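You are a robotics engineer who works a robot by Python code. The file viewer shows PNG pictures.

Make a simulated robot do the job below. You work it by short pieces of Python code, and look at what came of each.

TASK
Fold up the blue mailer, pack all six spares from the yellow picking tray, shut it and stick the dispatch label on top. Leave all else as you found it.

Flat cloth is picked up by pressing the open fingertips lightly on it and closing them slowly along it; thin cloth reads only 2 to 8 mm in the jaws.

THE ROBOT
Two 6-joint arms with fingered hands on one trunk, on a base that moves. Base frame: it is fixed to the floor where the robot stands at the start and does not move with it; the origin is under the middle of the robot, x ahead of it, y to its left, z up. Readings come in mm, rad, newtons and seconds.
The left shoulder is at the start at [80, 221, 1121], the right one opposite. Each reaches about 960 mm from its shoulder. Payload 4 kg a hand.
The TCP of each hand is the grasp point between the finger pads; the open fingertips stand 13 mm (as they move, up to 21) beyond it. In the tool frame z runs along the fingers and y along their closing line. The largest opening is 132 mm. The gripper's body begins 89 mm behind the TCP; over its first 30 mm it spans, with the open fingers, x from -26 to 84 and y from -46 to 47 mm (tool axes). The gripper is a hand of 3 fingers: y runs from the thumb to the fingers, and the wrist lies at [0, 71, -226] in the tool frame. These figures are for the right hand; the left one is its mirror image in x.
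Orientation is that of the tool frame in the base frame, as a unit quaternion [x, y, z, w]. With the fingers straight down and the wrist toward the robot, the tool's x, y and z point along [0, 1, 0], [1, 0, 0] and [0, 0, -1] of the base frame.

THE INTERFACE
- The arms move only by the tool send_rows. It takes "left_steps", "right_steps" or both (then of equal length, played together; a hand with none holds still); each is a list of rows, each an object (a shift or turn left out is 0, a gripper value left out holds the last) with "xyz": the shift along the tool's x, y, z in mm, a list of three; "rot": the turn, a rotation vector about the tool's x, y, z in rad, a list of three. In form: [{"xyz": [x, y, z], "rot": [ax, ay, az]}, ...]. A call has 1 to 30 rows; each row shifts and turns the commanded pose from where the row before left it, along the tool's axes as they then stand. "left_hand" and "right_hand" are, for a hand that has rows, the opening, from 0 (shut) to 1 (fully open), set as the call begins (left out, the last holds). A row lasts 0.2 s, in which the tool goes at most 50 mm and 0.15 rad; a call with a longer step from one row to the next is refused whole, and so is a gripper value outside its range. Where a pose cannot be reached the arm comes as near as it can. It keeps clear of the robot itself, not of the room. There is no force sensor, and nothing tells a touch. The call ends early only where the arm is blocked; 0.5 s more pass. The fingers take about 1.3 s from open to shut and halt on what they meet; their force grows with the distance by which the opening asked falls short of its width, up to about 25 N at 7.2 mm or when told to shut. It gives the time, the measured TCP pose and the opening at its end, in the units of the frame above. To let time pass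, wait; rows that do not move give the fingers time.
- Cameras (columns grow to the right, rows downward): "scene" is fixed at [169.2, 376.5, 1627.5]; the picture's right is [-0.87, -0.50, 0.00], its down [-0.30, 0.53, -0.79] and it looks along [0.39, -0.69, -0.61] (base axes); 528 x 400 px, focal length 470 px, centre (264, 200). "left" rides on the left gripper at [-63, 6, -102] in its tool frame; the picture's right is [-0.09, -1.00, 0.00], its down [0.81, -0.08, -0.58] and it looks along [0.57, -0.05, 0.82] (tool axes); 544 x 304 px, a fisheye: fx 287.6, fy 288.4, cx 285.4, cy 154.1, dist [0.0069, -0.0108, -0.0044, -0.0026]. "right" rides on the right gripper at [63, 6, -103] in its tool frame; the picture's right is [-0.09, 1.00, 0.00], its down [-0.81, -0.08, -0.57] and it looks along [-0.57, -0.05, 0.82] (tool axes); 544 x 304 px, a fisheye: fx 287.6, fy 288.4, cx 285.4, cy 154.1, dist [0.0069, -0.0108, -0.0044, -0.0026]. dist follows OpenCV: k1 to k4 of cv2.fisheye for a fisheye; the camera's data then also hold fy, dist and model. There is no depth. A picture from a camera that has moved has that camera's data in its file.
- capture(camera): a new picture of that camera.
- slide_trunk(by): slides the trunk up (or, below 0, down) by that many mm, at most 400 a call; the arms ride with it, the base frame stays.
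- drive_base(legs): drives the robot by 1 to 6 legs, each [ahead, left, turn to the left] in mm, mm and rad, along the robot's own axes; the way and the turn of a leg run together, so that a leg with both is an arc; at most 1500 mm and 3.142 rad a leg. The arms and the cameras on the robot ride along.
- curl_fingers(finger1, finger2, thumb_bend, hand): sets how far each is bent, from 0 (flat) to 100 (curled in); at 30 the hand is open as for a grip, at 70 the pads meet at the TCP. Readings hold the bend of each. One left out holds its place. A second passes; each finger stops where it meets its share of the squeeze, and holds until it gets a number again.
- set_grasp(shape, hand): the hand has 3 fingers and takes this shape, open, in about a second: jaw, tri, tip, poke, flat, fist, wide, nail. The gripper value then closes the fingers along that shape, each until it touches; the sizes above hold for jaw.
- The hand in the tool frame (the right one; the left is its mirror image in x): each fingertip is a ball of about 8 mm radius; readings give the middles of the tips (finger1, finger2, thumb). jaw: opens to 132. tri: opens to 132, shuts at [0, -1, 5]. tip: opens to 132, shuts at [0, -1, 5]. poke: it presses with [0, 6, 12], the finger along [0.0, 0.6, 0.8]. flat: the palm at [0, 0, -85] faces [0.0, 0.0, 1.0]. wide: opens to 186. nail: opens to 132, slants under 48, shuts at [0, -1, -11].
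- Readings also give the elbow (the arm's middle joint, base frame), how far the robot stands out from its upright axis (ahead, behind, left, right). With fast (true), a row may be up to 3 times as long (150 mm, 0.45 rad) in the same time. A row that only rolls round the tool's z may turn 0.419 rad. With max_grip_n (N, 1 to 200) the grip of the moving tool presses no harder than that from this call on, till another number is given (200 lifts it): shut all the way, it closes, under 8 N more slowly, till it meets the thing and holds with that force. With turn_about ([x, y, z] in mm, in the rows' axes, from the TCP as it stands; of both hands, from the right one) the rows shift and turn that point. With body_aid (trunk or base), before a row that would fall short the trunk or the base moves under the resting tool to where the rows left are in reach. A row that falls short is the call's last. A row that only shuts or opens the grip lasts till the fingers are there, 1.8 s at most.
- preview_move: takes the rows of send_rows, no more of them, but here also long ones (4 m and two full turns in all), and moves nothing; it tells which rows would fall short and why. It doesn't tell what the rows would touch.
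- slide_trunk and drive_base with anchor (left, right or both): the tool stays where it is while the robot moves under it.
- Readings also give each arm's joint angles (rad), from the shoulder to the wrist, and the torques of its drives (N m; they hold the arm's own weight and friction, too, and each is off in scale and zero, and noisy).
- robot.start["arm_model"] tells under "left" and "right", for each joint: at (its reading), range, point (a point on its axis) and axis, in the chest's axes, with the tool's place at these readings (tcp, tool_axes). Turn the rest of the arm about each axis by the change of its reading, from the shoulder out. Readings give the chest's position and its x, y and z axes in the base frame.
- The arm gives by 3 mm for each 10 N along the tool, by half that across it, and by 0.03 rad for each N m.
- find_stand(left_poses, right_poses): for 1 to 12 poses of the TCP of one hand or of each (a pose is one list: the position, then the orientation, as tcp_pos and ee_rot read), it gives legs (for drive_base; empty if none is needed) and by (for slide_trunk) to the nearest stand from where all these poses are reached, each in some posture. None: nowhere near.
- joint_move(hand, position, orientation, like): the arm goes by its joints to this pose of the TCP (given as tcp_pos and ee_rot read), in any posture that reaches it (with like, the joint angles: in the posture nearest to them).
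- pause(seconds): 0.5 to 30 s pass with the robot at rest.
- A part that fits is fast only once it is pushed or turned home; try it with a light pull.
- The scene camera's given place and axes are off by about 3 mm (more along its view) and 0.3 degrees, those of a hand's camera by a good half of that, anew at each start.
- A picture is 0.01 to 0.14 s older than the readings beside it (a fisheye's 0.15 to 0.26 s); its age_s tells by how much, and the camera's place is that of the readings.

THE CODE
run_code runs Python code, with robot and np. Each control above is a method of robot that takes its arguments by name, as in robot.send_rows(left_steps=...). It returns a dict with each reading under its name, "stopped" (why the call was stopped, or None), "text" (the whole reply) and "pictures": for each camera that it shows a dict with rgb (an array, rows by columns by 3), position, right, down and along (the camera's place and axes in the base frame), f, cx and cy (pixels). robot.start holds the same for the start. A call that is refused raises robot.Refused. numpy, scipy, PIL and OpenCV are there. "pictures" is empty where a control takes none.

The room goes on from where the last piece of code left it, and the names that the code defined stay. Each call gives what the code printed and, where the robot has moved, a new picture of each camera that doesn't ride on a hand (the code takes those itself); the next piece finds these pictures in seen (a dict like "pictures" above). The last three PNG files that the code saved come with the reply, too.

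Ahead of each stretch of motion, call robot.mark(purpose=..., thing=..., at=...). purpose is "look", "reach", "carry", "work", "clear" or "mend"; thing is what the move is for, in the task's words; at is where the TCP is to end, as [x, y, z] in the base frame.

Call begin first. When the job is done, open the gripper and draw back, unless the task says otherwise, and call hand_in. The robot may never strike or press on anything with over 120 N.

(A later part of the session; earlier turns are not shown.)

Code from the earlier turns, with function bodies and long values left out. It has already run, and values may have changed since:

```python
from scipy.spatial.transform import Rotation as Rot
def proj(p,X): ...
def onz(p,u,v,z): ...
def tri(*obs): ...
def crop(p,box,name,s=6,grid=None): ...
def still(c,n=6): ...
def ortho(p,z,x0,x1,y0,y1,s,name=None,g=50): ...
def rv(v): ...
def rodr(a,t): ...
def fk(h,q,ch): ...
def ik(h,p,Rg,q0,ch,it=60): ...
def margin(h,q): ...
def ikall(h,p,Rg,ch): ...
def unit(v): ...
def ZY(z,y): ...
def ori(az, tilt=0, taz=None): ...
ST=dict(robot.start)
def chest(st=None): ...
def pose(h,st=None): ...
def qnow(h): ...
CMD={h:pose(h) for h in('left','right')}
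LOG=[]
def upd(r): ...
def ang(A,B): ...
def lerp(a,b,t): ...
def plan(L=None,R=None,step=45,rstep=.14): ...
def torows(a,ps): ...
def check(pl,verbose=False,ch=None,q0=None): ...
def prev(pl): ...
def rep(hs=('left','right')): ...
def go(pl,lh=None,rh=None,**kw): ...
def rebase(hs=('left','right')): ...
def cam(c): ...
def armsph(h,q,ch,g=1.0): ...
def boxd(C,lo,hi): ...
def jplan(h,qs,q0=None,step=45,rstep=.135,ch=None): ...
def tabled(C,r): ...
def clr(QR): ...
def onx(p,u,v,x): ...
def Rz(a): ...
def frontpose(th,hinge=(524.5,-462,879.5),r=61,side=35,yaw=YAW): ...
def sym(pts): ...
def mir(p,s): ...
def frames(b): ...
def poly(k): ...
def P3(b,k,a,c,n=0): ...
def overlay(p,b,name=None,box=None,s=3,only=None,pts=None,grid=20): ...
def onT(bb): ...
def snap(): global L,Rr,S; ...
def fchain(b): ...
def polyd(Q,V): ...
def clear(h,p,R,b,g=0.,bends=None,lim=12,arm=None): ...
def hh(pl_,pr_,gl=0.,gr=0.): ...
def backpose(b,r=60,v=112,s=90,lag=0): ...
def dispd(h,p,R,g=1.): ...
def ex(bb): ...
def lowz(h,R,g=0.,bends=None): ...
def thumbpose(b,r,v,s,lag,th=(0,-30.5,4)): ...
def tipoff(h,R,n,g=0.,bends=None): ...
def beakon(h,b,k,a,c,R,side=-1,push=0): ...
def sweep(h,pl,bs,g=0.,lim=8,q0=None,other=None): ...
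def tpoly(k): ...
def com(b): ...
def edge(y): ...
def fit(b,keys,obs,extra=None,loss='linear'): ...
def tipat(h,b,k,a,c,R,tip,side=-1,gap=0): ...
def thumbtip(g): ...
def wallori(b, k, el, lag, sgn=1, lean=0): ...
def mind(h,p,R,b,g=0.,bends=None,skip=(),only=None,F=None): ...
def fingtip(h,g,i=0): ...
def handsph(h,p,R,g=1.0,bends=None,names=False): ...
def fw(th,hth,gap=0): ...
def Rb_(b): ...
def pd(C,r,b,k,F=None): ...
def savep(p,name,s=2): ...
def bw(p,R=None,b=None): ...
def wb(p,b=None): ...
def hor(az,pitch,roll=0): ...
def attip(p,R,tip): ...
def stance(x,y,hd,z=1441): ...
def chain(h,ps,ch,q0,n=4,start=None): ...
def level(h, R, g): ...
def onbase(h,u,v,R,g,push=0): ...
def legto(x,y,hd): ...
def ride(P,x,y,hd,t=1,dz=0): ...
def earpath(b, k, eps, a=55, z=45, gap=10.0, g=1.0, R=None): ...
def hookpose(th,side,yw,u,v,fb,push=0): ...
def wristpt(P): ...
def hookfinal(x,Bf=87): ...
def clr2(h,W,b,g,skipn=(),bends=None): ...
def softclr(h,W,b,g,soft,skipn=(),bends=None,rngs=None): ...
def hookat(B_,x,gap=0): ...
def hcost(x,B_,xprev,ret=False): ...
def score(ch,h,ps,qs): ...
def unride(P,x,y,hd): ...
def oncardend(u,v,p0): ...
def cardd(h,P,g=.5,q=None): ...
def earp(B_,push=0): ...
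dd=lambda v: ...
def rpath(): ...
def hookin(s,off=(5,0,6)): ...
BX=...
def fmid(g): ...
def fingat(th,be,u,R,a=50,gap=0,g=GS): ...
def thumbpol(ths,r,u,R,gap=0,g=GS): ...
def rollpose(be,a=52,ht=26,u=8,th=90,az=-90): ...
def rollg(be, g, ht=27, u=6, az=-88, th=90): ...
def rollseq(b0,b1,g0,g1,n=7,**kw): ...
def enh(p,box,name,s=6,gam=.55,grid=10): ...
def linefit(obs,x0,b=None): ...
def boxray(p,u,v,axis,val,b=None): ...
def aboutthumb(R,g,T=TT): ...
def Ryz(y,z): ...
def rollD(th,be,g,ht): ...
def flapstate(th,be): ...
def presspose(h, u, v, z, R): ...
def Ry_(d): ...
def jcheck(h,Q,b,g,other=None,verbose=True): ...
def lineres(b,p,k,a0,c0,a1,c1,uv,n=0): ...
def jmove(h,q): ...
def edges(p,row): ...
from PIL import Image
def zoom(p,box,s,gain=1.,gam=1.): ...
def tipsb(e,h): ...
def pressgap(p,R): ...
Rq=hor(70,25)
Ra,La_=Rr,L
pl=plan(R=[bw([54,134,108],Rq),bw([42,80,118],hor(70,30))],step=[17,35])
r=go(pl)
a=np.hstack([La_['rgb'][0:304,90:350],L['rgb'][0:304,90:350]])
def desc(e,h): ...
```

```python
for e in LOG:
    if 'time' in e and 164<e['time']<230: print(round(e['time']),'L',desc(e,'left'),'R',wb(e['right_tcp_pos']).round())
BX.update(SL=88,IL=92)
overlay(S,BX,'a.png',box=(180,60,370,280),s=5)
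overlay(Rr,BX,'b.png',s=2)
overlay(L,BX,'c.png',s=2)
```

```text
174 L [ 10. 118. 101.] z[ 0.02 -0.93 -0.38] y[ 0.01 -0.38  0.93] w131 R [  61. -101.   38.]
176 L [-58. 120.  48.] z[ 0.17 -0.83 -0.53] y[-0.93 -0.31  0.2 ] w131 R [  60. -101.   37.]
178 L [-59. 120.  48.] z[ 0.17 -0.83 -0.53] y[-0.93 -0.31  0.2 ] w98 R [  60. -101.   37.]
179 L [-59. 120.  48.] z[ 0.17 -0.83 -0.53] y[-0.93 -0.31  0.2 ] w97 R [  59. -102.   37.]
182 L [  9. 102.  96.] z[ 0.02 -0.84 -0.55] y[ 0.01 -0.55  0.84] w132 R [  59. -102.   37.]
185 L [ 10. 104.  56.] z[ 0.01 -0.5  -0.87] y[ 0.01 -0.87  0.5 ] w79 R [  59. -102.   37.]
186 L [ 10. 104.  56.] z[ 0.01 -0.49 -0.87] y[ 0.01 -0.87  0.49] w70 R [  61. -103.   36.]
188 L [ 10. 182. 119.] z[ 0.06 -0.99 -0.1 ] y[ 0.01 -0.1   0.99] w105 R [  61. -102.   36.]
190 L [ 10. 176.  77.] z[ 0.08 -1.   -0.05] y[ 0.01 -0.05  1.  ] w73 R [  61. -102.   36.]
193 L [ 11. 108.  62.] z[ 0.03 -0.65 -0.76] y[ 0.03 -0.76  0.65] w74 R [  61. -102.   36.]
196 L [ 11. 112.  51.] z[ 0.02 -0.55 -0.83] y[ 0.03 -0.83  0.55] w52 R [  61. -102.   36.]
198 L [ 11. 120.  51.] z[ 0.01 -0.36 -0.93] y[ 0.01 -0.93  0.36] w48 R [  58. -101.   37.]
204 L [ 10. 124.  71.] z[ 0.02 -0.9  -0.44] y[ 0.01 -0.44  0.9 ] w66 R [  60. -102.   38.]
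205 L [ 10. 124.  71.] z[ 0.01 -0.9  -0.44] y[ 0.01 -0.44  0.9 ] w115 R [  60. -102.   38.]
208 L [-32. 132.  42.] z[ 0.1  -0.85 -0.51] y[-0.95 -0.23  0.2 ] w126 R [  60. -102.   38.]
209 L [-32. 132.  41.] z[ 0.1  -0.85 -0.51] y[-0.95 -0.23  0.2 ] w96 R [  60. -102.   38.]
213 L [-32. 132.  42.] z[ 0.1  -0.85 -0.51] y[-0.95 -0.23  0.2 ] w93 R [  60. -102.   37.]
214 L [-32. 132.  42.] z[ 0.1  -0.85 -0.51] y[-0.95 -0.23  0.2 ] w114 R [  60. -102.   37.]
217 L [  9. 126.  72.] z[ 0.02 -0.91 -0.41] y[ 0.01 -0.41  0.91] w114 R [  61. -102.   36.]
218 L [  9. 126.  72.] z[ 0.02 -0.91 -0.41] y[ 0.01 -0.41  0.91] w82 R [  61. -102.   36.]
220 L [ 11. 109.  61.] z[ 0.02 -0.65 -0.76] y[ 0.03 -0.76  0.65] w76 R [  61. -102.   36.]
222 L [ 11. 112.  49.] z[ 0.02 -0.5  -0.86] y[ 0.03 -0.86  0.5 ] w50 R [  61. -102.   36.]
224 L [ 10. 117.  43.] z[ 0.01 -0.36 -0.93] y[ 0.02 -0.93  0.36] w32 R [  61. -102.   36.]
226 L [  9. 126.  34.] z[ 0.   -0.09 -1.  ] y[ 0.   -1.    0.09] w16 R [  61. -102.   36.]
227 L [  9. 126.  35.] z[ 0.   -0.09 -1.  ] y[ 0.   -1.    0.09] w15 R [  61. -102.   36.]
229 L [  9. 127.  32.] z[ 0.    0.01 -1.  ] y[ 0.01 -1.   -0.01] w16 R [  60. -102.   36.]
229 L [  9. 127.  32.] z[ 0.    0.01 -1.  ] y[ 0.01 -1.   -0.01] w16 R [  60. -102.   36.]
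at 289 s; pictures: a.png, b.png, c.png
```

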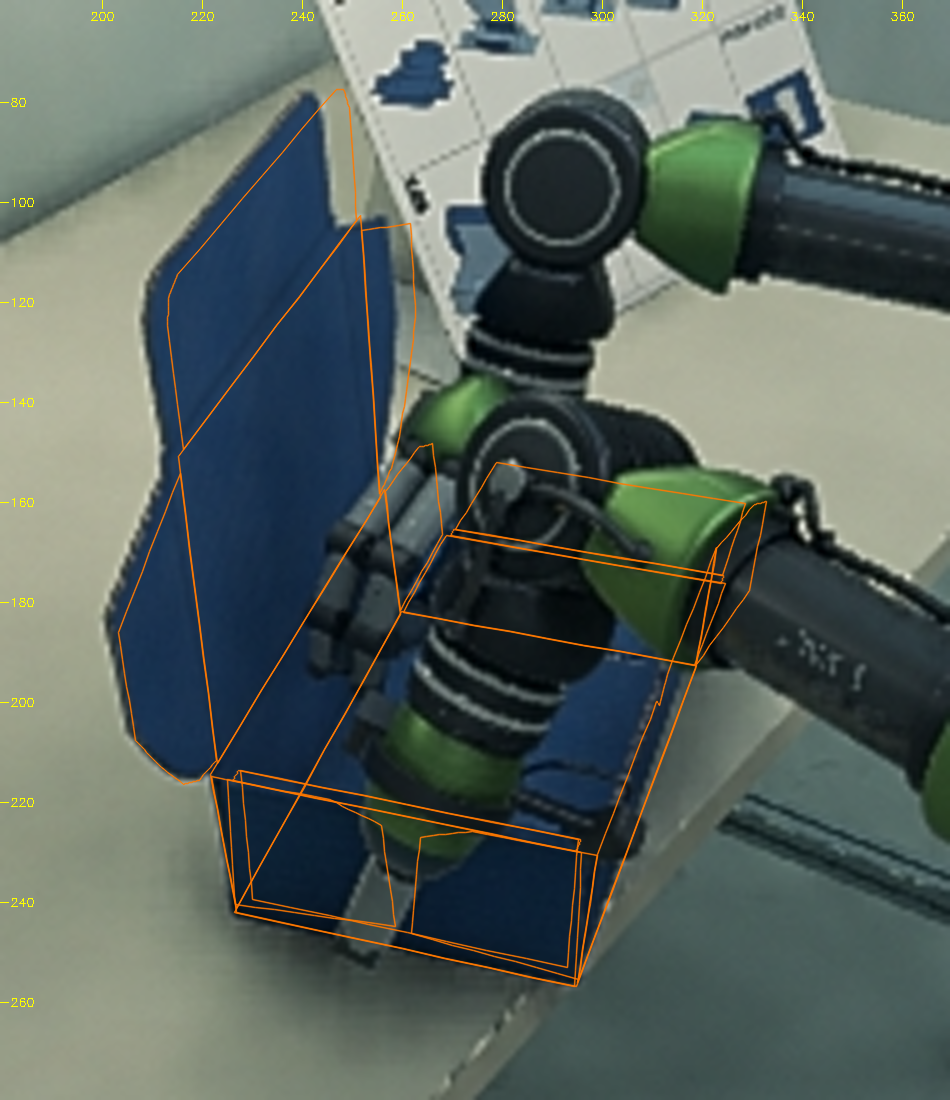

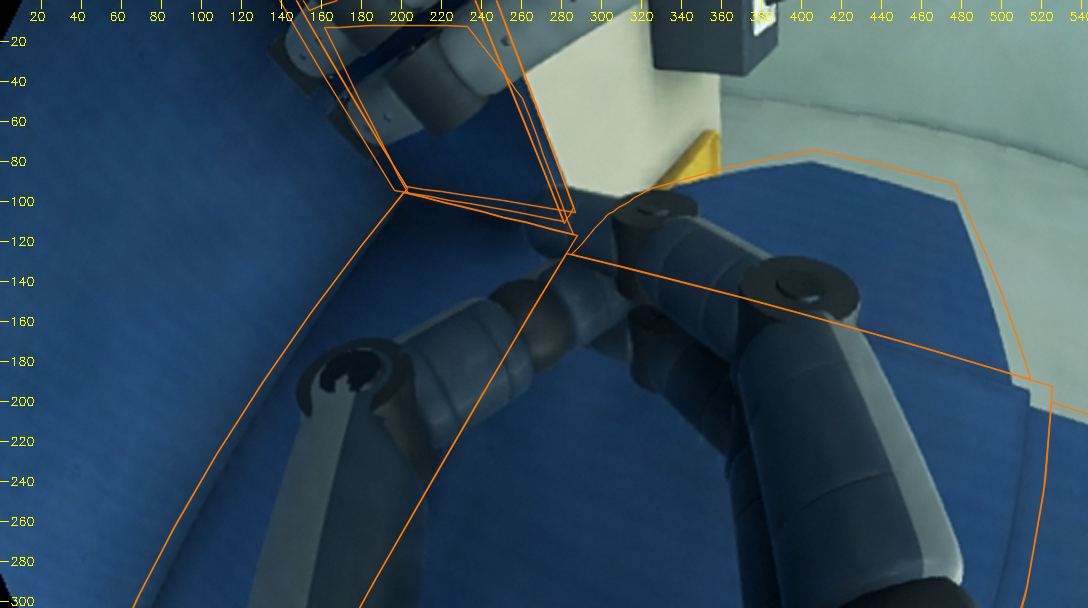

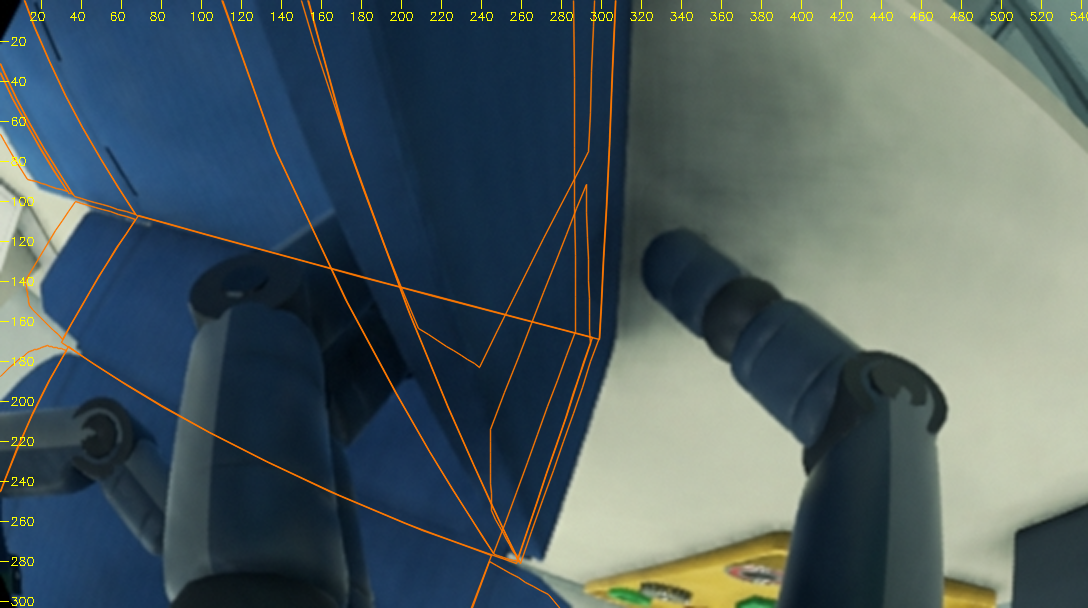

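```python
sh=dd((4,3.3,0));BX.update(x=BX['x']+sh[0],y=BX['y']+sh[1],B=84.,lid=1.5,F=85.5)
print({k:round(float(v),1) for k,v in BX.items()})
print([j['range'] for j in robot.start['arm_model']['right']['joints']] if 'joints' in robot.start['arm_model']['right'] else robot.start['arm_model']['right'].keys())
B1=dict(BX,x=571.,y=-421.,yaw=-14.7)
Mv=np.diag([1.,-1,1]);Mx=np.diag([-1.,1,1])
def tob(P,b=None):
    o,Rb=frames(b or BX)['base'];return (P[0]-o)@Rb,Rb.T@P[1]
def mirP(P,b=None):
    p,R=tob(P,b);return Mv@p,Mv@R@Mx
def mirW(P,b=None): return bw(*mirP(P),b=b)
def blend(a,b,t): return {k:a[k]+(b[k]-a[k])*t for k in a}
ch=chest()
key=[([25,-130,125],hor(80,30)),([60,-270,105],hor(85,30)),([110,-185,48],hor(90,28)),([27,-137,48],hor(85,28)),([45,-78,48],hor(72,28)),([0,-230,60],hor(90,28)),([-120,-185,48],hor(90,28)),([-27,-137,48],hor(95,28)),([-45,-78,48],hor(108,28)),([-40,-250,60],hor(90,20)),
 ([-58,-272,35],hor(80,3)),([-6,-231,143],hor(87,0)),([5,-154,116],hor(86,-6)),([10,-176,77],hor(88,3)),([9,-126,72],hor(88,24)),([11,-109,61],hor(88,50)),([10,-117,43],hor(88,69)),([6,-121,33],hor(89,85)),([6,-121,33],Ry_(-20)@hor(89,74))]
q=qnow('right')
for p_,R_ in key:
    W=bw(p_,R_,B1);mm,me,m6,o=chain('right',[W],ch,q);q=o[-1];print(p_,'m%.2f e%.1f q6 %.2f'%(mm,me,m6),q.round(2),'card',round(cardd('right',W,.5,(q,ch))))
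q=qnow('left')
for p_,R_ in [tob(CMD['left']),([0,110,100],hor(-90,65)),([-5,0,14],hor(-90,55)),([54,-130,95],hor(-70,25))]:
    W=bw(p_,R_,B1);mm,me,m6,o=chain('left',[W],ch,q);q=o[-1];print(np.round(p_),'m%.2f e%.1f q6 %.2f'%(mm,me,m6),q.round(2),clear('left',*W,B1,0.,arm=q))
```

```text
{'x': 597.6, 'y': -419.5, 'z': 882.8, 'yaw': 12.3, 'pitch': 0.0, 'roll': 0.0, 'F': 85.5, 'B': 84.0, 'FL': 90.0, 'FR': -9.8, 'BL': 90.0, 'BR': 0.0, 'lid': 1.5, 'DL': 0.0, 'DR': 0.0, 'T': 0.0, 'OL': 90.0, 'SL': 88.0, 'IL': 92.0, 'OR': 0.0, 'SR': 0.0, 'IR': 0.0}
dict_keys(['at', 'range', 'point', 'axis', 'slides', 'tcp', 'tool_axes'])
[25, -130, 125] m0.35 e0.0 q6 1.58 [ 0.38 -0.16  1.91  0.34 -1.66 -1.31] card 296
[60, -270, 105] m0.25 e0.0 q6 1.72 [ 0.75  0.02  1.66  0.34 -1.76 -1.77] card 236
[110, -185, 48] m0.37 e0.1 q6 1.52 [ 0.53  0.16  1.3   0.38 -1.52 -1.72] card 164
[27, -137, 48] m0.50 e0.0 q6 1.48 [ 0.42 -0.11  1.62  0.38 -1.48 -1.52] card 246
[45, -78, 48] m0.61 e0.0 q6 1.32 [ 0.22 -0.14  1.65  0.34 -1.32 -1.11] card 264
[0, -230, 60] m0.36 e0.0 q6 1.49 [ 0.71 -0.11  1.65  0.37 -1.65 -1.85] card 266
[-120, -185, 48] m0.40 e0.0 q6 1.54 [ 0.66 -0.44  1.88  0.37 -1.54 -1.84] card 375
[-27, -137, 48] m0.47 e0.1 q6 1.54 [ 0.42 -0.18  1.68  0.38 -1.54 -1.68] card 279
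[-45, -78, 48] m0.45 e0.0 q6 1.55 [ 0.22 -0.11  1.61  0.38 -1.55 -1.7 ] card 292
[-40, -250, 60] m0.31 e0.0 q6 1.61 [ 0.87 -0.16  1.63  0.47 -1.7  -2.02] card 297
[-58, -272, 35] m0.34 e0.1 q6 1.66 [ 1.12 -0.13  1.33  0.69 -1.66 -2.19] card 322
[-6, -231, 143] m0.17 e0.1 q6 1.76 [ 0.89 -0.09  1.59  0.81 -1.84 -1.91] card 288
[5, -154, 116] m0.29 e0.0 q6 1.60 [ 0.68 -0.11  1.45  0.95 -1.6  -1.87] card 264
[10, -176, 77] m0.41 e0.0 q6 1.59 [ 0.71 -0.06  1.39  0.79 -1.59 -1.92] card 248
[9, -126, 72] m0.46 e0.0 q6 1.53 [ 0.43 -0.14  1.68  0.45 -1.53 -1.56] card 265
[11, -109, 61] m0.32 e0.0 q6 1.59 [ 0.12 -0.1   1.79 -0.   -1.69 -1.24] card 288
[10, -117, 43] m0.17 e0.0 q6 1.76 [-0.05 -0.03  1.71 -0.3  -1.84 -1.12] card 296
[6, -121, 33] m0.04 e0.0 q6 1.91 [-0.19  0.05  1.57 -0.53 -1.97 -1.06] card 299
[6, -121, 33] m0.20 e0.0 q6 1.61 [-0.22 -0.19  1.8  -0.53 -1.61 -0.86] card 297
[  6. 123.  33.] m0.62 e0.1 q6 1.25 [-0.38  0.13  1.46 -0.42 -1.25 -1.47] ['FL:f1tip -6i', 'BL:thtip -9i', 'OL:thtip -6i', 'SL:f1p 3o', 'IL:f1tip -8i']
[  0 110 100] m0.29 e0.0 q6 1.50 [-0.34  0.34  1.4  -0.26 -1.72 -1.69] ['OL:thd 12i', 'SL:thd 10o', 'IL:thd 10o']
[-5  0 14] m0.40 e0.1 q6 1.47 [-0.48  0.34  1.12 -0.09 -1.47 -1.5 ] ['base:thtip 2i', 'F:cam 11i', 'table:thtip 4']
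[  54 -130   95] m0.57 e0.0 q6 1.32 [-0.56  0.34  1.16  0.4  -1.32 -1.15] []
at 289 s; pictures: none, as the robot has not moved
```

```python
n=15;ts=np.r_[np.zeros(6),(1-np.cos(np.pi*(np.arange(9)+1)/9))/2];bs=[blend(BX,B1,t) for t in ts]
PLb=tob(CMD['left']);PRb=tob(CMD['right'])
def along(keys,n):
    # n poses spread evenly over a polyline of poses, corners rounded
    d=np.r_[0,np.cumsum([max(np.linalg.norm(keys[i+1][0]-keys[i][0]),300*ang(keys[i+1][1],keys[i][1]),1e-6) for i in range(len(keys)-1)])];out=[]
    for s in (np.arange(n)+1)/n*d[-1]:
        i=min(np.searchsorted(d,s-1e-9)-1,len(keys)-2);out.append(lerp(keys[i],keys[i+1],(s-d[i])/(d[i+1]-d[i])))
    return out
K=lambda p,R:(np.array(p,float),R)
rb=along([PRb,K([20,-20,125],hor(76,30)),K([20,-170,120],hor(82,30)),K([50,-265,105],hor(88,28))],n)
pl={'left':[bw(*PLb,b) for b in bs],'right':[bw(*P,b) for P,b in zip(rb,bs)]}
print(max(np.linalg.norm(a[0]-b[0]) for a,b in zip(pl['right'],pl['right'][1:])))
check(pl)
for i in range(n): print(i,clear('right',*pl['right'][i],bs[i],0.,lim=25),hh(pl['left'][i],pl['right'][i],.1,0.),round(cardd('right',pl['right'][i],0.)))
```

```text
29.613318241530344
left rows 15 margin 0.48 err 0.0 jump 0.09 |q6|min 1.25 elbow zmin 1165 q [-0.38  0.13  1.46 -0.42 -1.25 -1.47]
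right rows 15 margin 0.24 err 0.0 jump 0.08 |q6|min 1.57 elbow zmin 1161 q [ 0.76  0.02  1.65  0.37 -1.77 -1.82]
0 [] (34, 'f2p', 'f1tip') 343
1 [] (50, 'f2p', 'f1tip') 326
2 [] (70, 'f2p', 'f1tip') 310
3 [] (92, 'f2p', 'f1tip') 292
4 [] (114, 'f2p', 'f1tip') 273
5 [] (136, 'f2p', 'f1tip') 254
6 [] (159, 'f2p', 'f1tip') 237
7 [] (182, 'f2p', 'f1tip') 226
8 [] (205, 'f2p', 'f1tip') 220
9 [] (228, 'f2p', 'f1tip') 223
10 [] (251, 'f2p', 'f1tip') 233
11 [] (273, 'f2p', 'f1tip') 242
12 [] (295, 'f2p', 'f1tip') 250
13 [] (318, 'f2p', 'f1tip') 252
14 [] (340, 'f2p', 'f1tip') 246
at 289 s; pictures: none, as the robot has not moved
```

```python
robot.mark(purpose='carry',thing='blue mailer, turned so that its right flap overhangs the table',at=[float(x) for x in pl['left'][-1][0]])
r=go(pl,lh=0.,max_grip_n=200)
BX=dict(B1);snap()
overlay(S,BX,'a.png',box=(200,60,400,280),s=5)
overlay(Rr,BX,'b.png',s=2)
overlay(L,BX,'c.png',s=2)
```

```text
left tcp [ 608.3 -303.9  916. ] dev [-0.  -0.4  0.2] rotdev [-0.001, 0.002, 0.003] grip 9.1 q [-0.38  0.12  1.48 -0.42 -1.26 -1.47]
right tcp [ 551.5 -690.6  989.4] dev [-0.6 -0.6  1.6] rotdev [0.002, 0.005, 0.002] grip 0.1 q [ 0.76  0.01  1.67  0.37 -1.78 -1.82]
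at 297 s; pictures: scene, a.png, b.png, c.png
```

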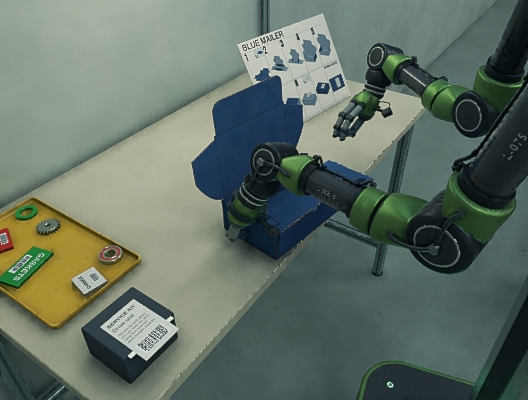

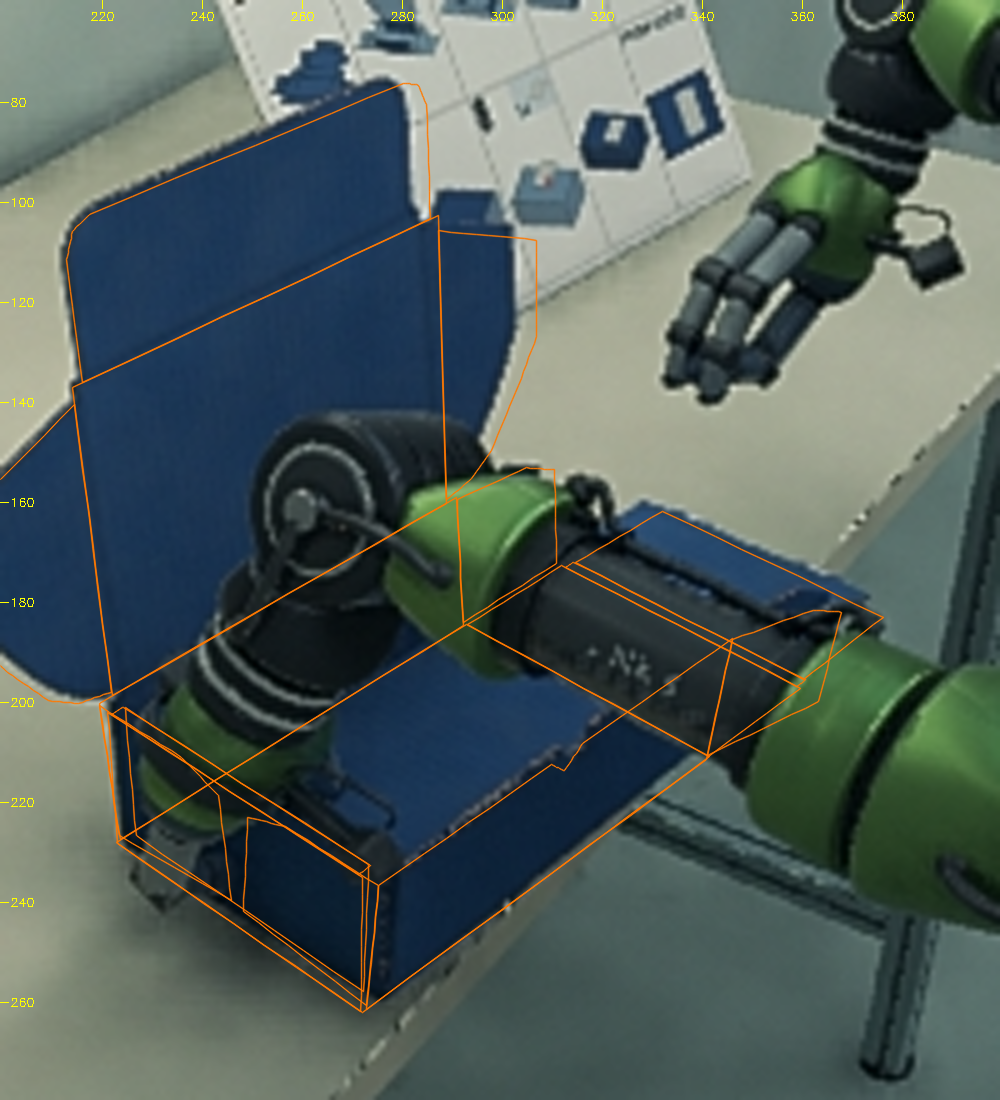

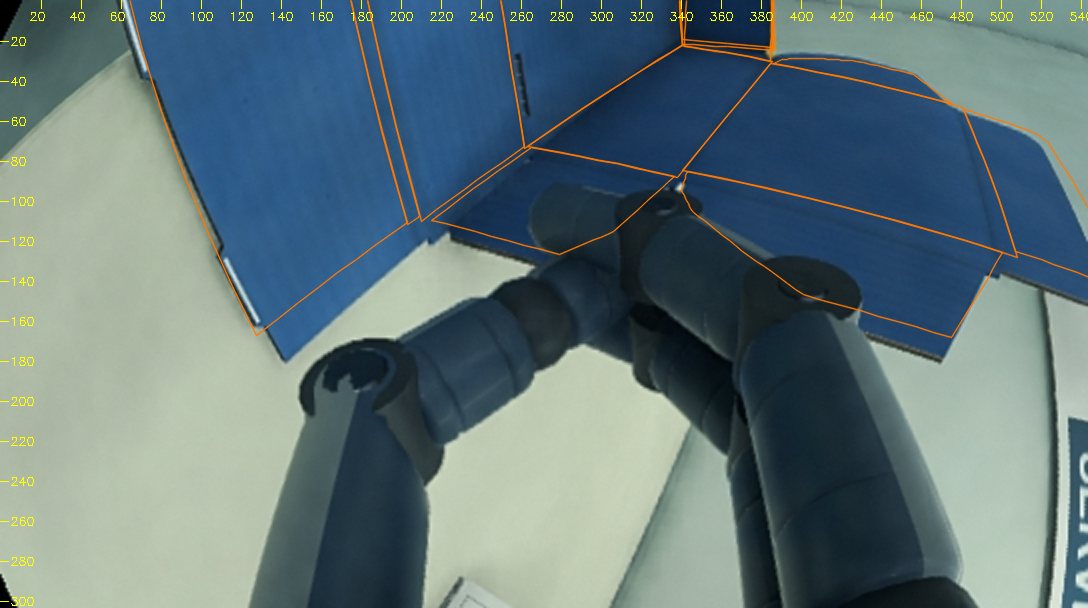

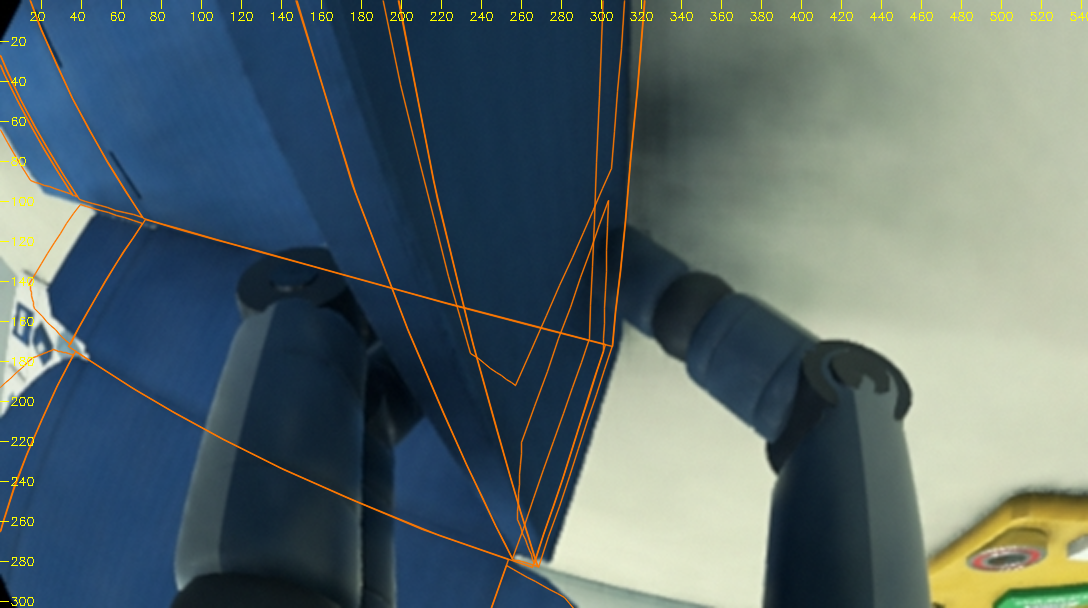

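```python
enh(Rr,(100,0,300,190),'a.png',s=5,gam=.9)
enh(Rr,(320,0,544,200),'b.png',s=5,gam=.9)
crop(S,(180,60,390,280),'c.png',s=5,grid=10)
```

```text
at 297 s; pictures: a.png, b.png, c.png
```

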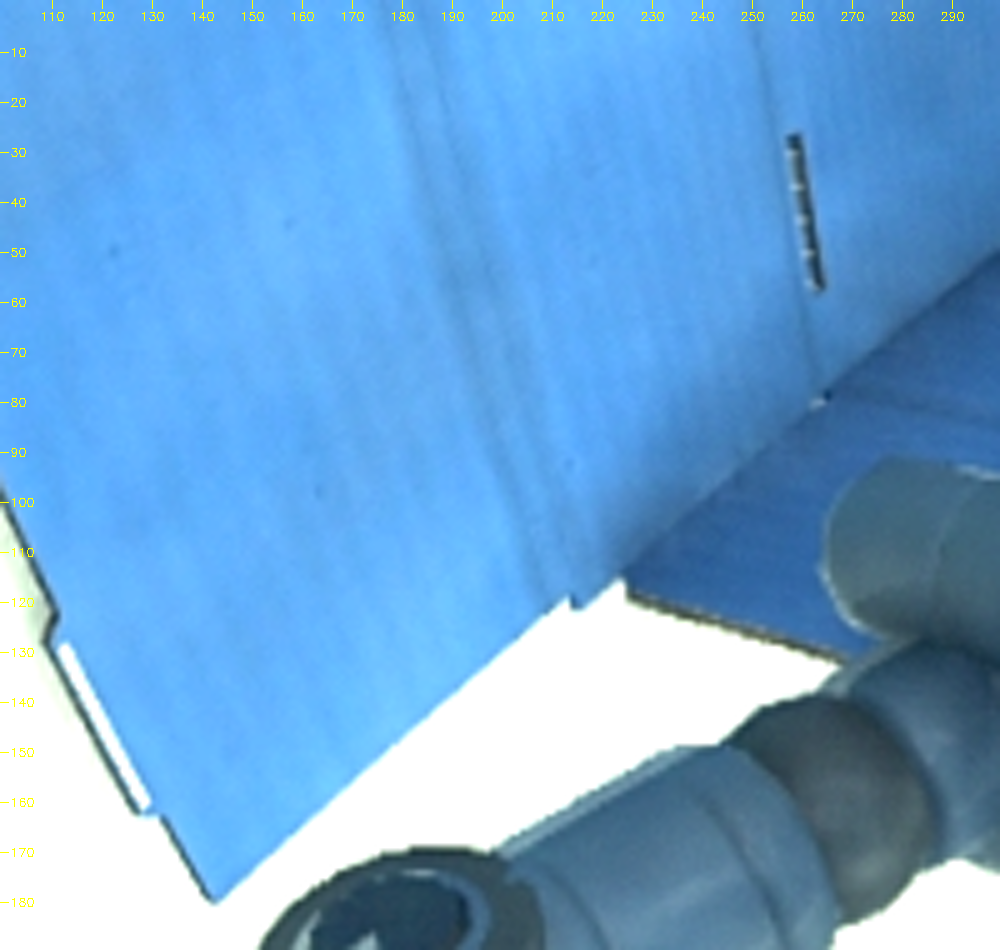

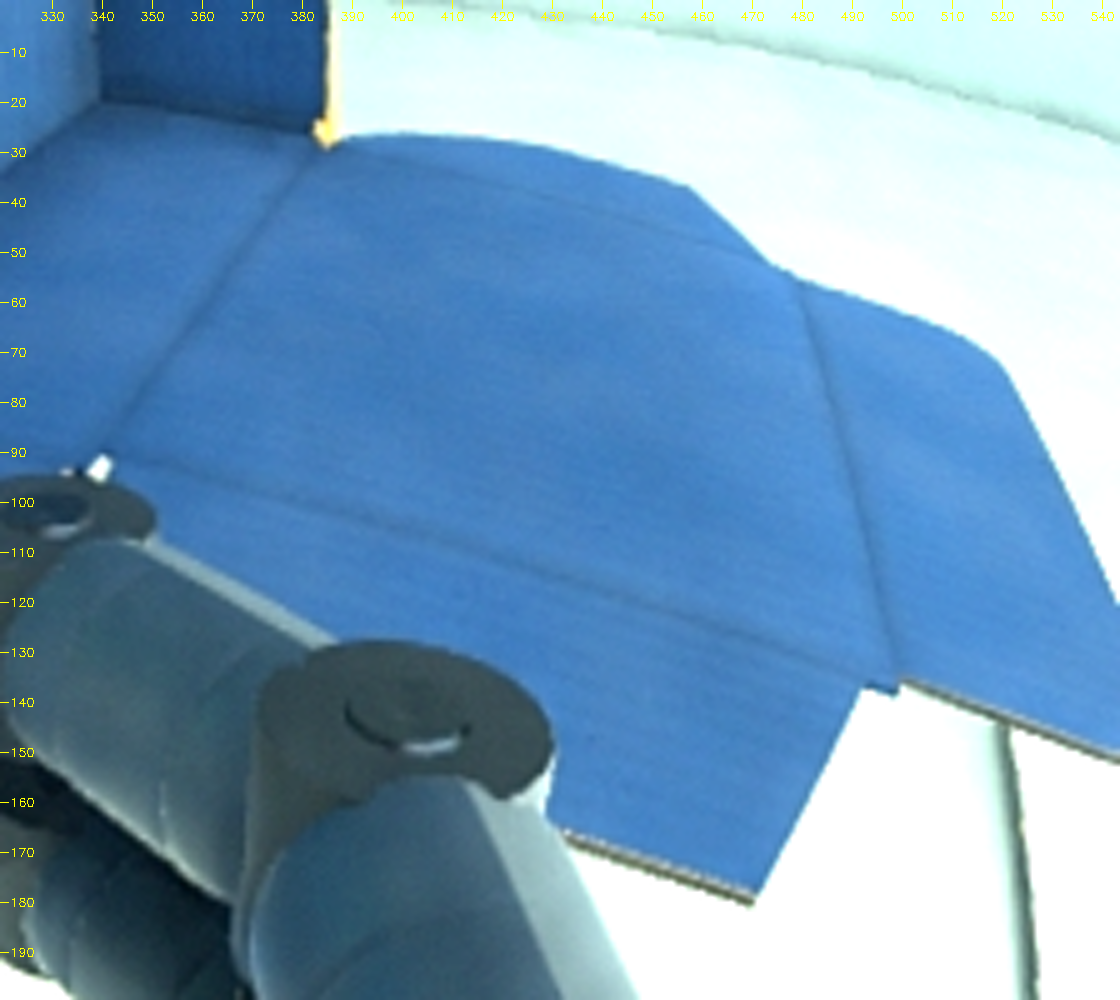

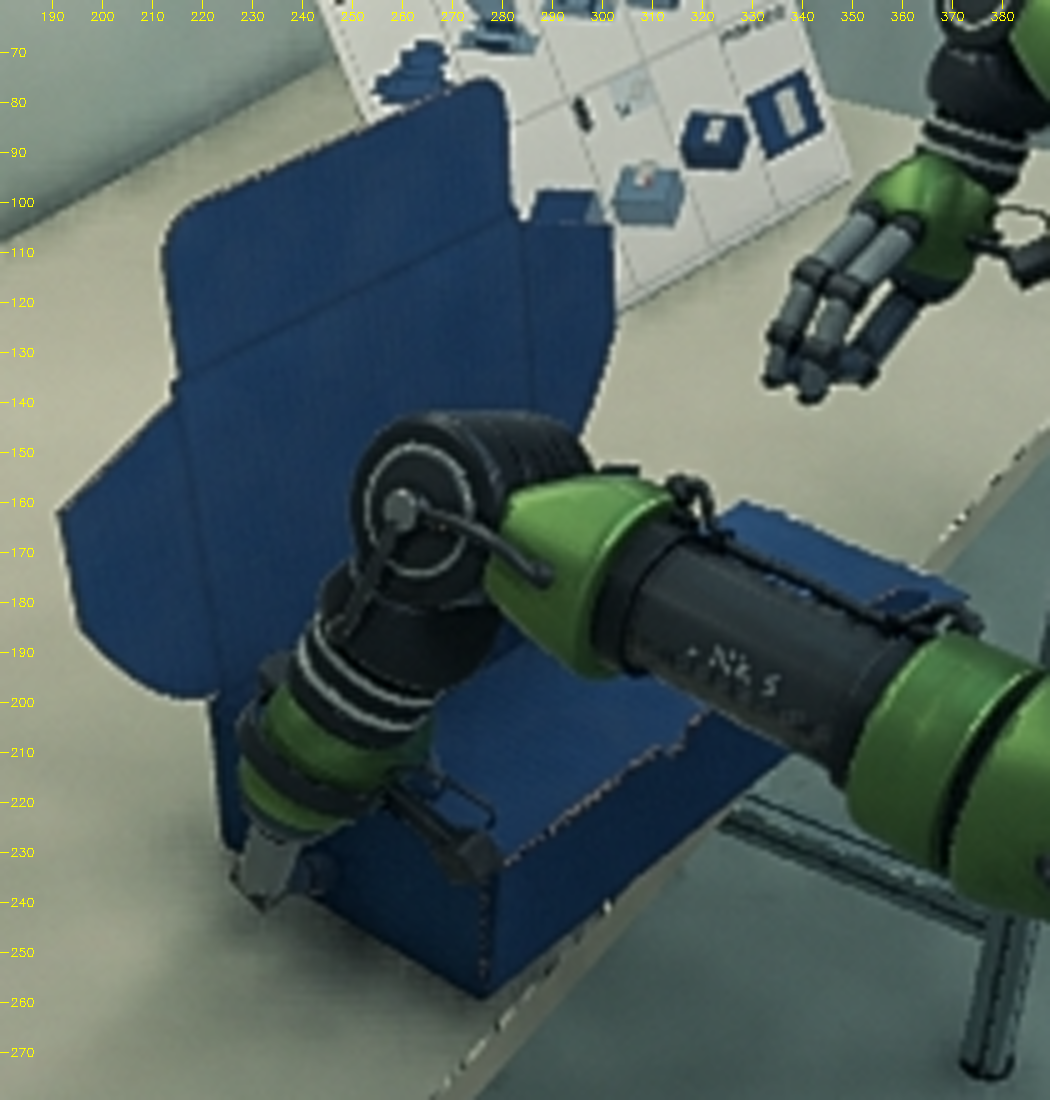

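```python
for nm,uv in dict(IRcorner=(142.3,180),IRedge=(100,96),tab1=(110,128.5),tab2=(128,162),ORstep=(214.7,121.5),IRh=(208,123),IRh0=(177,0),SRh=(215,117),SRh0=(185,0),cr0=(251,0),cr1=(262.5,76),slo=(256.8,26.5),sli=(259.7,26.3),slo2=(261.5,58),sli2=(264.5,57.5),ILc=(339.5,20),BRc=(265,79)).items():
    print(nm,boxray(Rr,*uv,2,1.2))
for nm,uv in dict(fl=(276,259.3),rl=(224,229.5),fr=(337,211),IRr=(328,159.7),IRf=(373.5,179)).items(): print(nm,boxray(S,*uv,2,0))
print(tipsb(LOG[-1],'left').round(1))
```

```text
IRcorner [  90.5 -286.9    1.2]
IRedge [  26.  -289.1    1.2]
tab1 [  46.5 -291.4    1.2]
tab2 [  72.6 -290.2    1.2]
ORstep [  92.7 -206.4    1.2]
IRh [  89.6 -213.9    1.2]
IRh0 [  -9.8 -213.6    1.2]
SRh [  89.3 -204.7    1.2]
SRh0 [  -8.1 -206.3    1.2]
cr0 [   7.6 -126.9    1.2]
cr1 [  84.8 -127.8    1.2]
slo [  34.3 -124.2    1.2]
sli [  35.3 -119.4    1.2]
slo2 [  66.6 -124.6    1.2]
sli2 [  67.9 -119.3    1.2]
ILc [ 77.4 119.3   1.2]
BRc [  89.5 -124.3    1.2]
fl [-83.2 114.5  -0. ]
rl [ 75.5 128.7   0. ]
fr [ -75.  -118.6    0. ]
IRr [  90.7 -291.7    0. ]
IRf [ -60.6 -302.1    0. ]
[[ -4.  111.5  28.7]
 [ 18.8 112.5  35.1]
 [  8.9 133.2  28.2]]
at 297 s; pictures: none, as the robot has not moved
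```

```python
sh=dd((3.2,-1.8,0));BX.update(x=BX['x']+sh[0],y=BX['y']+sh[1],yaw=-12.5,FR=-8.)
overlay(Rr,BX,'b.png',s=2)
def touch(h,b,k,a,c,R,g=0.,side=-1,gap=0.,b_=None):
    # hand with box-frame orientation R, its tips at (a,c) of panel k on face 'side', backed off along the normal until it just touches
    o,Rk=frames(b)[k];Rw=frames(b)['base'][1]@R;nrm=Rk[:,2]*side;p=o+Rk@np.array([a,c,0.])-Rw@np.array([0,0,3.]);F=frames(b)
    C,r=handsph(h,p,Rw,g)
    for s in np.arange(60,-10,-.25):
        if pd(C+nrm*s,r,b,k,F).min()<=gap: break
    return p+nrm*s,Rw
def earkeys(k,es,azs,a=57,z=46,pit=28,gap=0):
    sg=1 if k=='BR' else -1
    return [touch('right',dict(BX,**{k:e}),k,a,z*sg,hor(az,pit),gap=gap) for e,az in zip(es,azs)]
print(P3(dict(BX,BR=90),'BR',57,46),wb(P3(dict(BX,BR=90),'BR',57,46)),wb(P3(dict(BX,FR=90),'FR',57,-46)))
es=np.arange(0,166,15);azs=np.interp(es,[0,60,165],[100,92,72])
EB=earkeys('BR',es,azs)
HOLD=bw([8,0,12.5],hor(-90,55));HOLDP=bw([8,0,6],hor(-90,55))
print(clear('left',*HOLD,BX,0.,lim=20))
q=qnow('right')
for e,P in zip(es,EB):
    q,_=ik('right',*P,q,ch);print(e,wb(P[0]).round(),'m%.2f'%margin('right',q),clear('right',*P,dict(BX,BR=e),0.,lim=15,arm=q),hh(HOLD,P),round(cardd('right',P,0,(q,ch))))
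```

```text
[ 576.39 -551.69  934.51] [  30.42 -124.5    51.71] [ -29.08 -124.3    50.33]
['base:thtip 0i', 'F:cam 19i', 'SL:body 19o', 'IL:body 19o', 'table:thtip 3']
0 [ 111. -184.   45.] m0.48 ['BR:f1m -0o'] (175, 'f2m', 'f1tip') 134
15 [  93. -188.   47.] m0.46 ['BR:f1m -0o'] (172, 'f2m', 'f1tip') 153
30 [  75. -186.   48.] m0.44 ['BR:f1tip -0o'] (165, 'f2m', 'f1tip') 172
45 [  59. -180.   50.] m0.43 ['BR:f1tip -0o'] (155, 'f2m', 'f1tip') 190
60 [  46. -169.   52.] m0.44 ['BR:f1tip -0o'] (142, 'f2m', 'f1tip') 206
75 [  36. -154.   53.] m0.46 ['BR:f1tip -0o'] (127, 'f2m', 'f1tip') 221
90 [  30. -137.   53.] m0.49 ['BR:f1tip -0o'] (109, 'f2m', 'f1tip') 232
105 [  29. -123.   53.] m0.53 ['BR:f2tip -0o'] (95, 'f2m', 'f1tip') 240
120 [  31. -110.   53.] m0.56 ['BR:f2tip -0o'] (81, 'f2m', 'f1tip') 246
135 [ 36. -98.  53.] m0.59 ['BR:f2tip -0o'] (68, 'f2m', 'f1tip') 249
150 [ 43. -86.  52.] m0.63 ['BR:f2tip -0o'] (57, 'f2m', 'f1tip') 250
165 [ 53. -77.  51.] m0.66 ['B:f2tip 13i', 'BR:f2tip -0o'] (50, 'f2m', 'f1tip') 249
at 297 s; pictures: b.png
```

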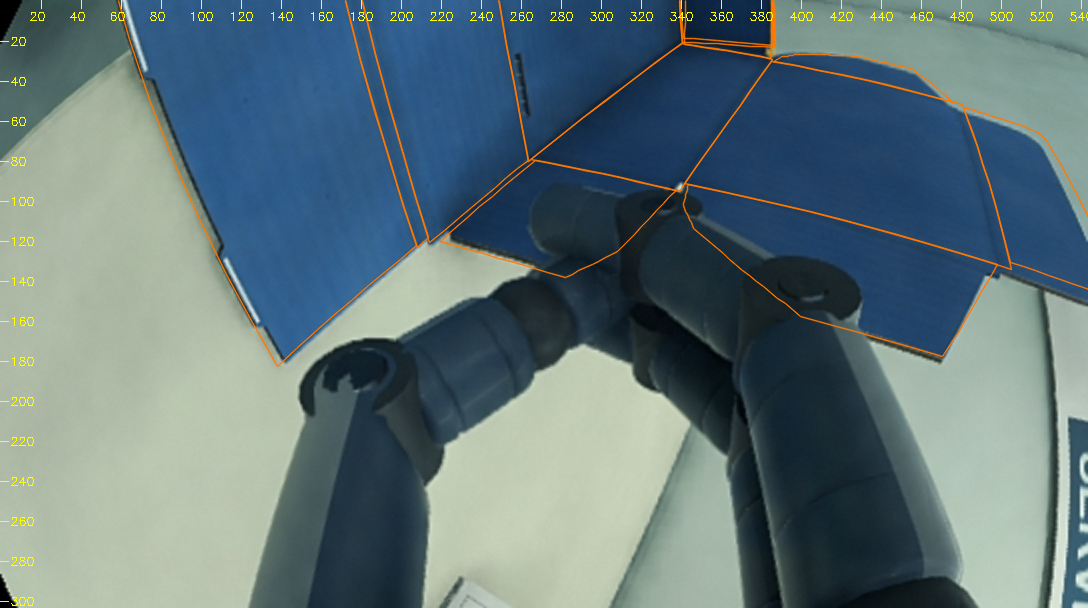

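```python
pL,RL=tob(CMD['left'])
lk=[bw(pL,RL),bw(pL,RL),bw(pL+[-4,0,35],RL),bw([0,118,100],Ry_(-10)@hor(-90,68))]
rk=along([CMD['right'],bw([100,-262,75],hor(96,28))],4)
pl={'left':lk,'right':rk};check(pl)
for P in lk[2:]:print(clear('left',*P,BX,.25,lim=8))
lk2=along([lk[-1],bw([4,85,97],hor(-90,62)),bw([8,30,62],hor(-90,56)),bw([8,0,22],hor(-90,55))],5)+[HOLD,bw([8,0,5],hor(-90,55))]
rk2=along([rk[-1],bw([119,-235,52],hor(100,28)),bw([119,-186,45],hor(100,28))],7)
for P,Q in zip(lk2,rk2):print(clear('left',*P,BX,.1,lim=12),clear('right',*Q,BX,0.,lim=12),round(cardd('right',Q,0)))
def steps(ps,a): 
    ps=[a]+list(ps);return round(max(np.linalg.norm(x[0]-y[0]) for x,y in zip(ps,ps[1:])),1),round(max(ang(x[1],y[1]) for x,y in zip(ps,ps[1:])),3)
print(steps(lk,CMD['left']),steps(rk,CMD['right']),steps(lk2,lk[-1]),steps(rk2,rk[-1]))
```

```text
left rows 4 margin 0.41 err 0.0 jump 0.25 |q6|min 1.25 elbow zmin 1168 q [-0.35  0.22  1.57 -0.31 -1.6  -1.61]
right rows 4 margin 0.26 err 0.0 jump 0.11 |q6|min 1.66 elbow zmin 1165 q [ 0.68  0.27  1.24  0.35 -1.66 -1.97]
[]
['OL:thtip 4o', 'SL:thtip 4o']
['OL:thd 5i', 'SL:thd 1o', 'IL:thd 1o'] [] 151
['OL:thm 8i', 'SL:thm 4o', 'IL:thm 4o'] [] 141
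['OL:thp 10i', 'SL:thp 3o', 'IL:thp 3o'] [] 130
[] [] 128
['base:thtip 0i', 'table:thtip 3'] ['BR:f1d 11o'] 128
['base:thtip -9o', 'table:thtip -7'] ['BR:f1d 8o'] 128
['base:thm -10o', 'table:thtip -14'] ['BR:f1m 8o'] 127
(np.float64(35.2), np.float64(0.199)) (np.float64(17.5), np.float64(0.045)) (np.float64(35.3), np.float64(0.118)) (np.float64(12.8), np.float64(0.022))
at 297 s; pictures: none, as the robot has not moved
```

```python
lk=[bw(pL,RL),bw(pL,RL),bw(pL+[-4,0,30],RL),bw(pL+[-6,-2,58],Ry_(-14)@hor(-89,73)),bw([0,116,108],Ry_(-8)@hor(-90,71))]
rk=along([CMD['right'],bw([100,-262,75],hor(96,28))],5)
lk2=along([lk[-1],bw([4,80,108],hor(-90,68)),bw([8,25,75],hor(-90,60)),bw([8,0,22],hor(-90,55))],6)+[HOLD,bw([8,0,5],hor(-90,55))]
rk2=along([rk[-1],bw([119,-235,52],hor(100,28)),bw([117,-186,45],hor(100,28))],8)
print([clear('left',*P,BX,.25,lim=8) for P in lk[2:]],[clear('left',*P,BX,.1,lim=10) for P in lk2[:5]])
print(steps(lk,CMD['left']),steps(lk2,lk[-1]))
robot.mark(purpose='reach',thing='base of the blue mailer, to hold it down',at=[float(x) for x in lk2[-1][0]])
go({'left':lk,'right':rk},lh=.25);go({'left':lk2,'right':rk2},lh=0.)
snap();overlay(Rr,BX,'b.png',s=2);overlay(L,BX,'c.png',s=2)
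```

```text
[[], [], []] [[], [], [], [], []]
(np.float64(30.3), np.float64(0.116)) (np.float64(27.9), np.float64(0.093))
left tcp [ 597.2 -309.7  991.5] dev [-1.5  0.6  0.7] rotdev [0.002, -0.006, -0.002] grip 32.5 q [-0.38  0.23  1.59 -0.37 -1.67 -1.61]
right tcp [ 613.7 -702.9  959.2] dev [-0.9 -1.9  1.4] rotdev [-0.0, 0.004, -0.001] grip 0.1 q [ 0.68  0.26  1.26  0.35 -1.67 -1.97]
left tcp [ 581.9 -424.8  893. ] dev [0.5 0.5 5.2] rotdev [-0.007, -0.001, -0.006] grip 0.0 q [-0.48  0.39  1.05 -0.08 -1.44 -1.47]
right tcp [ 648.6 -630.2  928.5] dev [1.  0.3 0.7] rotdev [-0.004, -0.002, -0.004] grip 0.1 q [ 0.51  0.32  1.09  0.36 -1.53 -1.91]
at 305 s; pictures: scene, b.png, c.png
```

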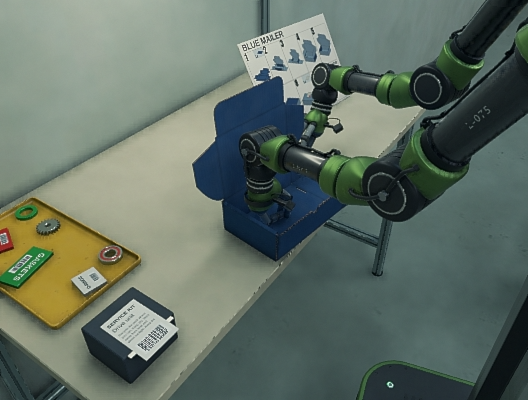

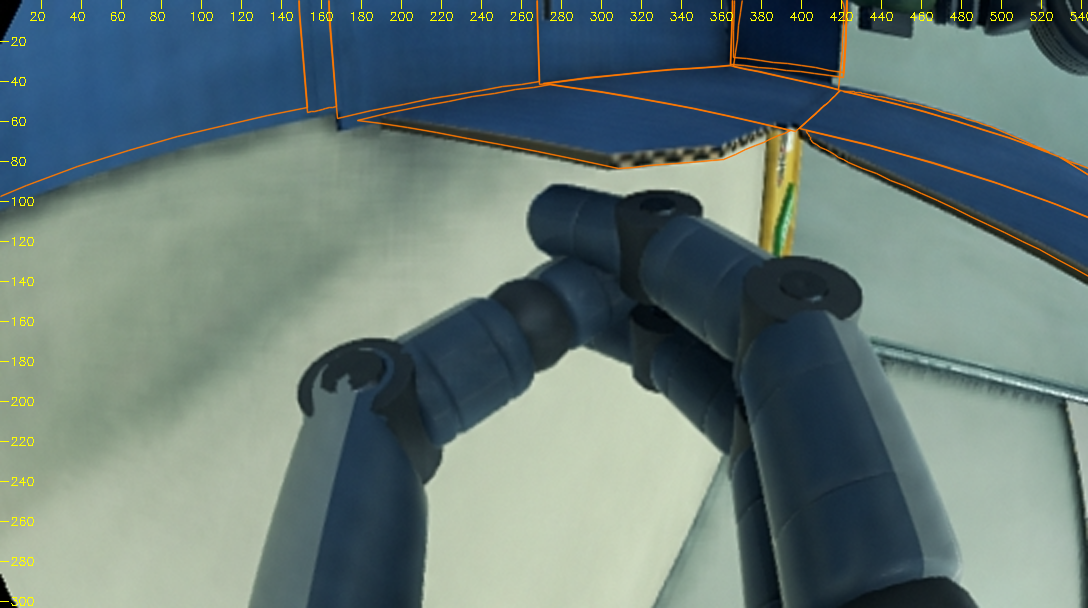

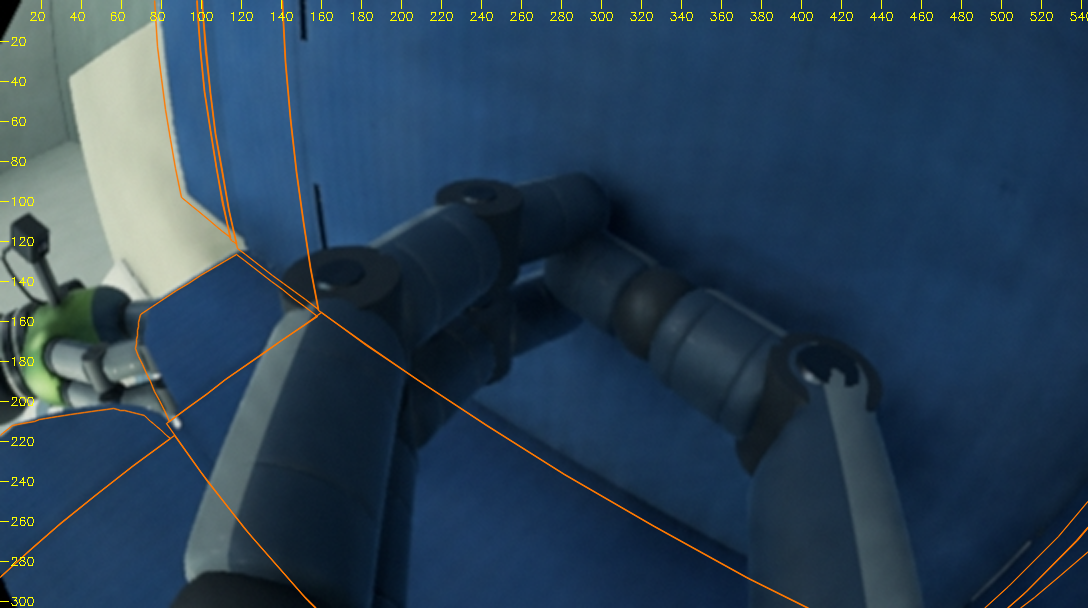

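```python
es=np.r_[np.arange(10,151,14),161];EB=earkeys('BR',es,np.interp(es,[0,60,165],[100,92,72]))
ps=EB+[EB[-1]]*2
print(steps(ps,CMD['right']))
robot.mark(purpose='work',thing='back right ear of the blue mailer',at=[float(x) for x in ps[-1][0]])
go({'right':ps});snap();La_=L;Ra=Rr
overlay(L,dict(BX,BR=161),'a.png',s=2)
back=[bw([28,-105,53],hor(78,28)),bw([14,-135,54],hor(84,28)),bw([8,-170,56],hor(88,28)),bw([-10,-205,60],hor(90,28))]
robot.mark(purpose='reach',thing='front right ear of the blue mailer',at=[float(x) for x in back[-1][0]])
go({'right':back});snap()
overlay(Rr,dict(BX,BR=90),'b.png',s=2);overlay(L,dict(BX,BR=90),'c.png',s=2)
```

```text
(np.float64(17.6), np.float64(0.047))
right tcp [ 604.1 -512.9  934.5] dev [-1.4 -1.1  0.8] rotdev [-0.006, 0.004, 0.001] grip 0.1 q [ 0.24 -0.1   1.62  0.35 -1.36 -1.17]
right tcp [ 517.  -622.8  943.2] dev [-2.5 -1.3  0.4] rotdev [-0.003, 0.0, 0.001] grip 0.1 q [ 0.64 -0.12  1.66  0.37 -1.64 -1.82]
at 316 s; pictures: scene, a.png, b.png, c.png
```

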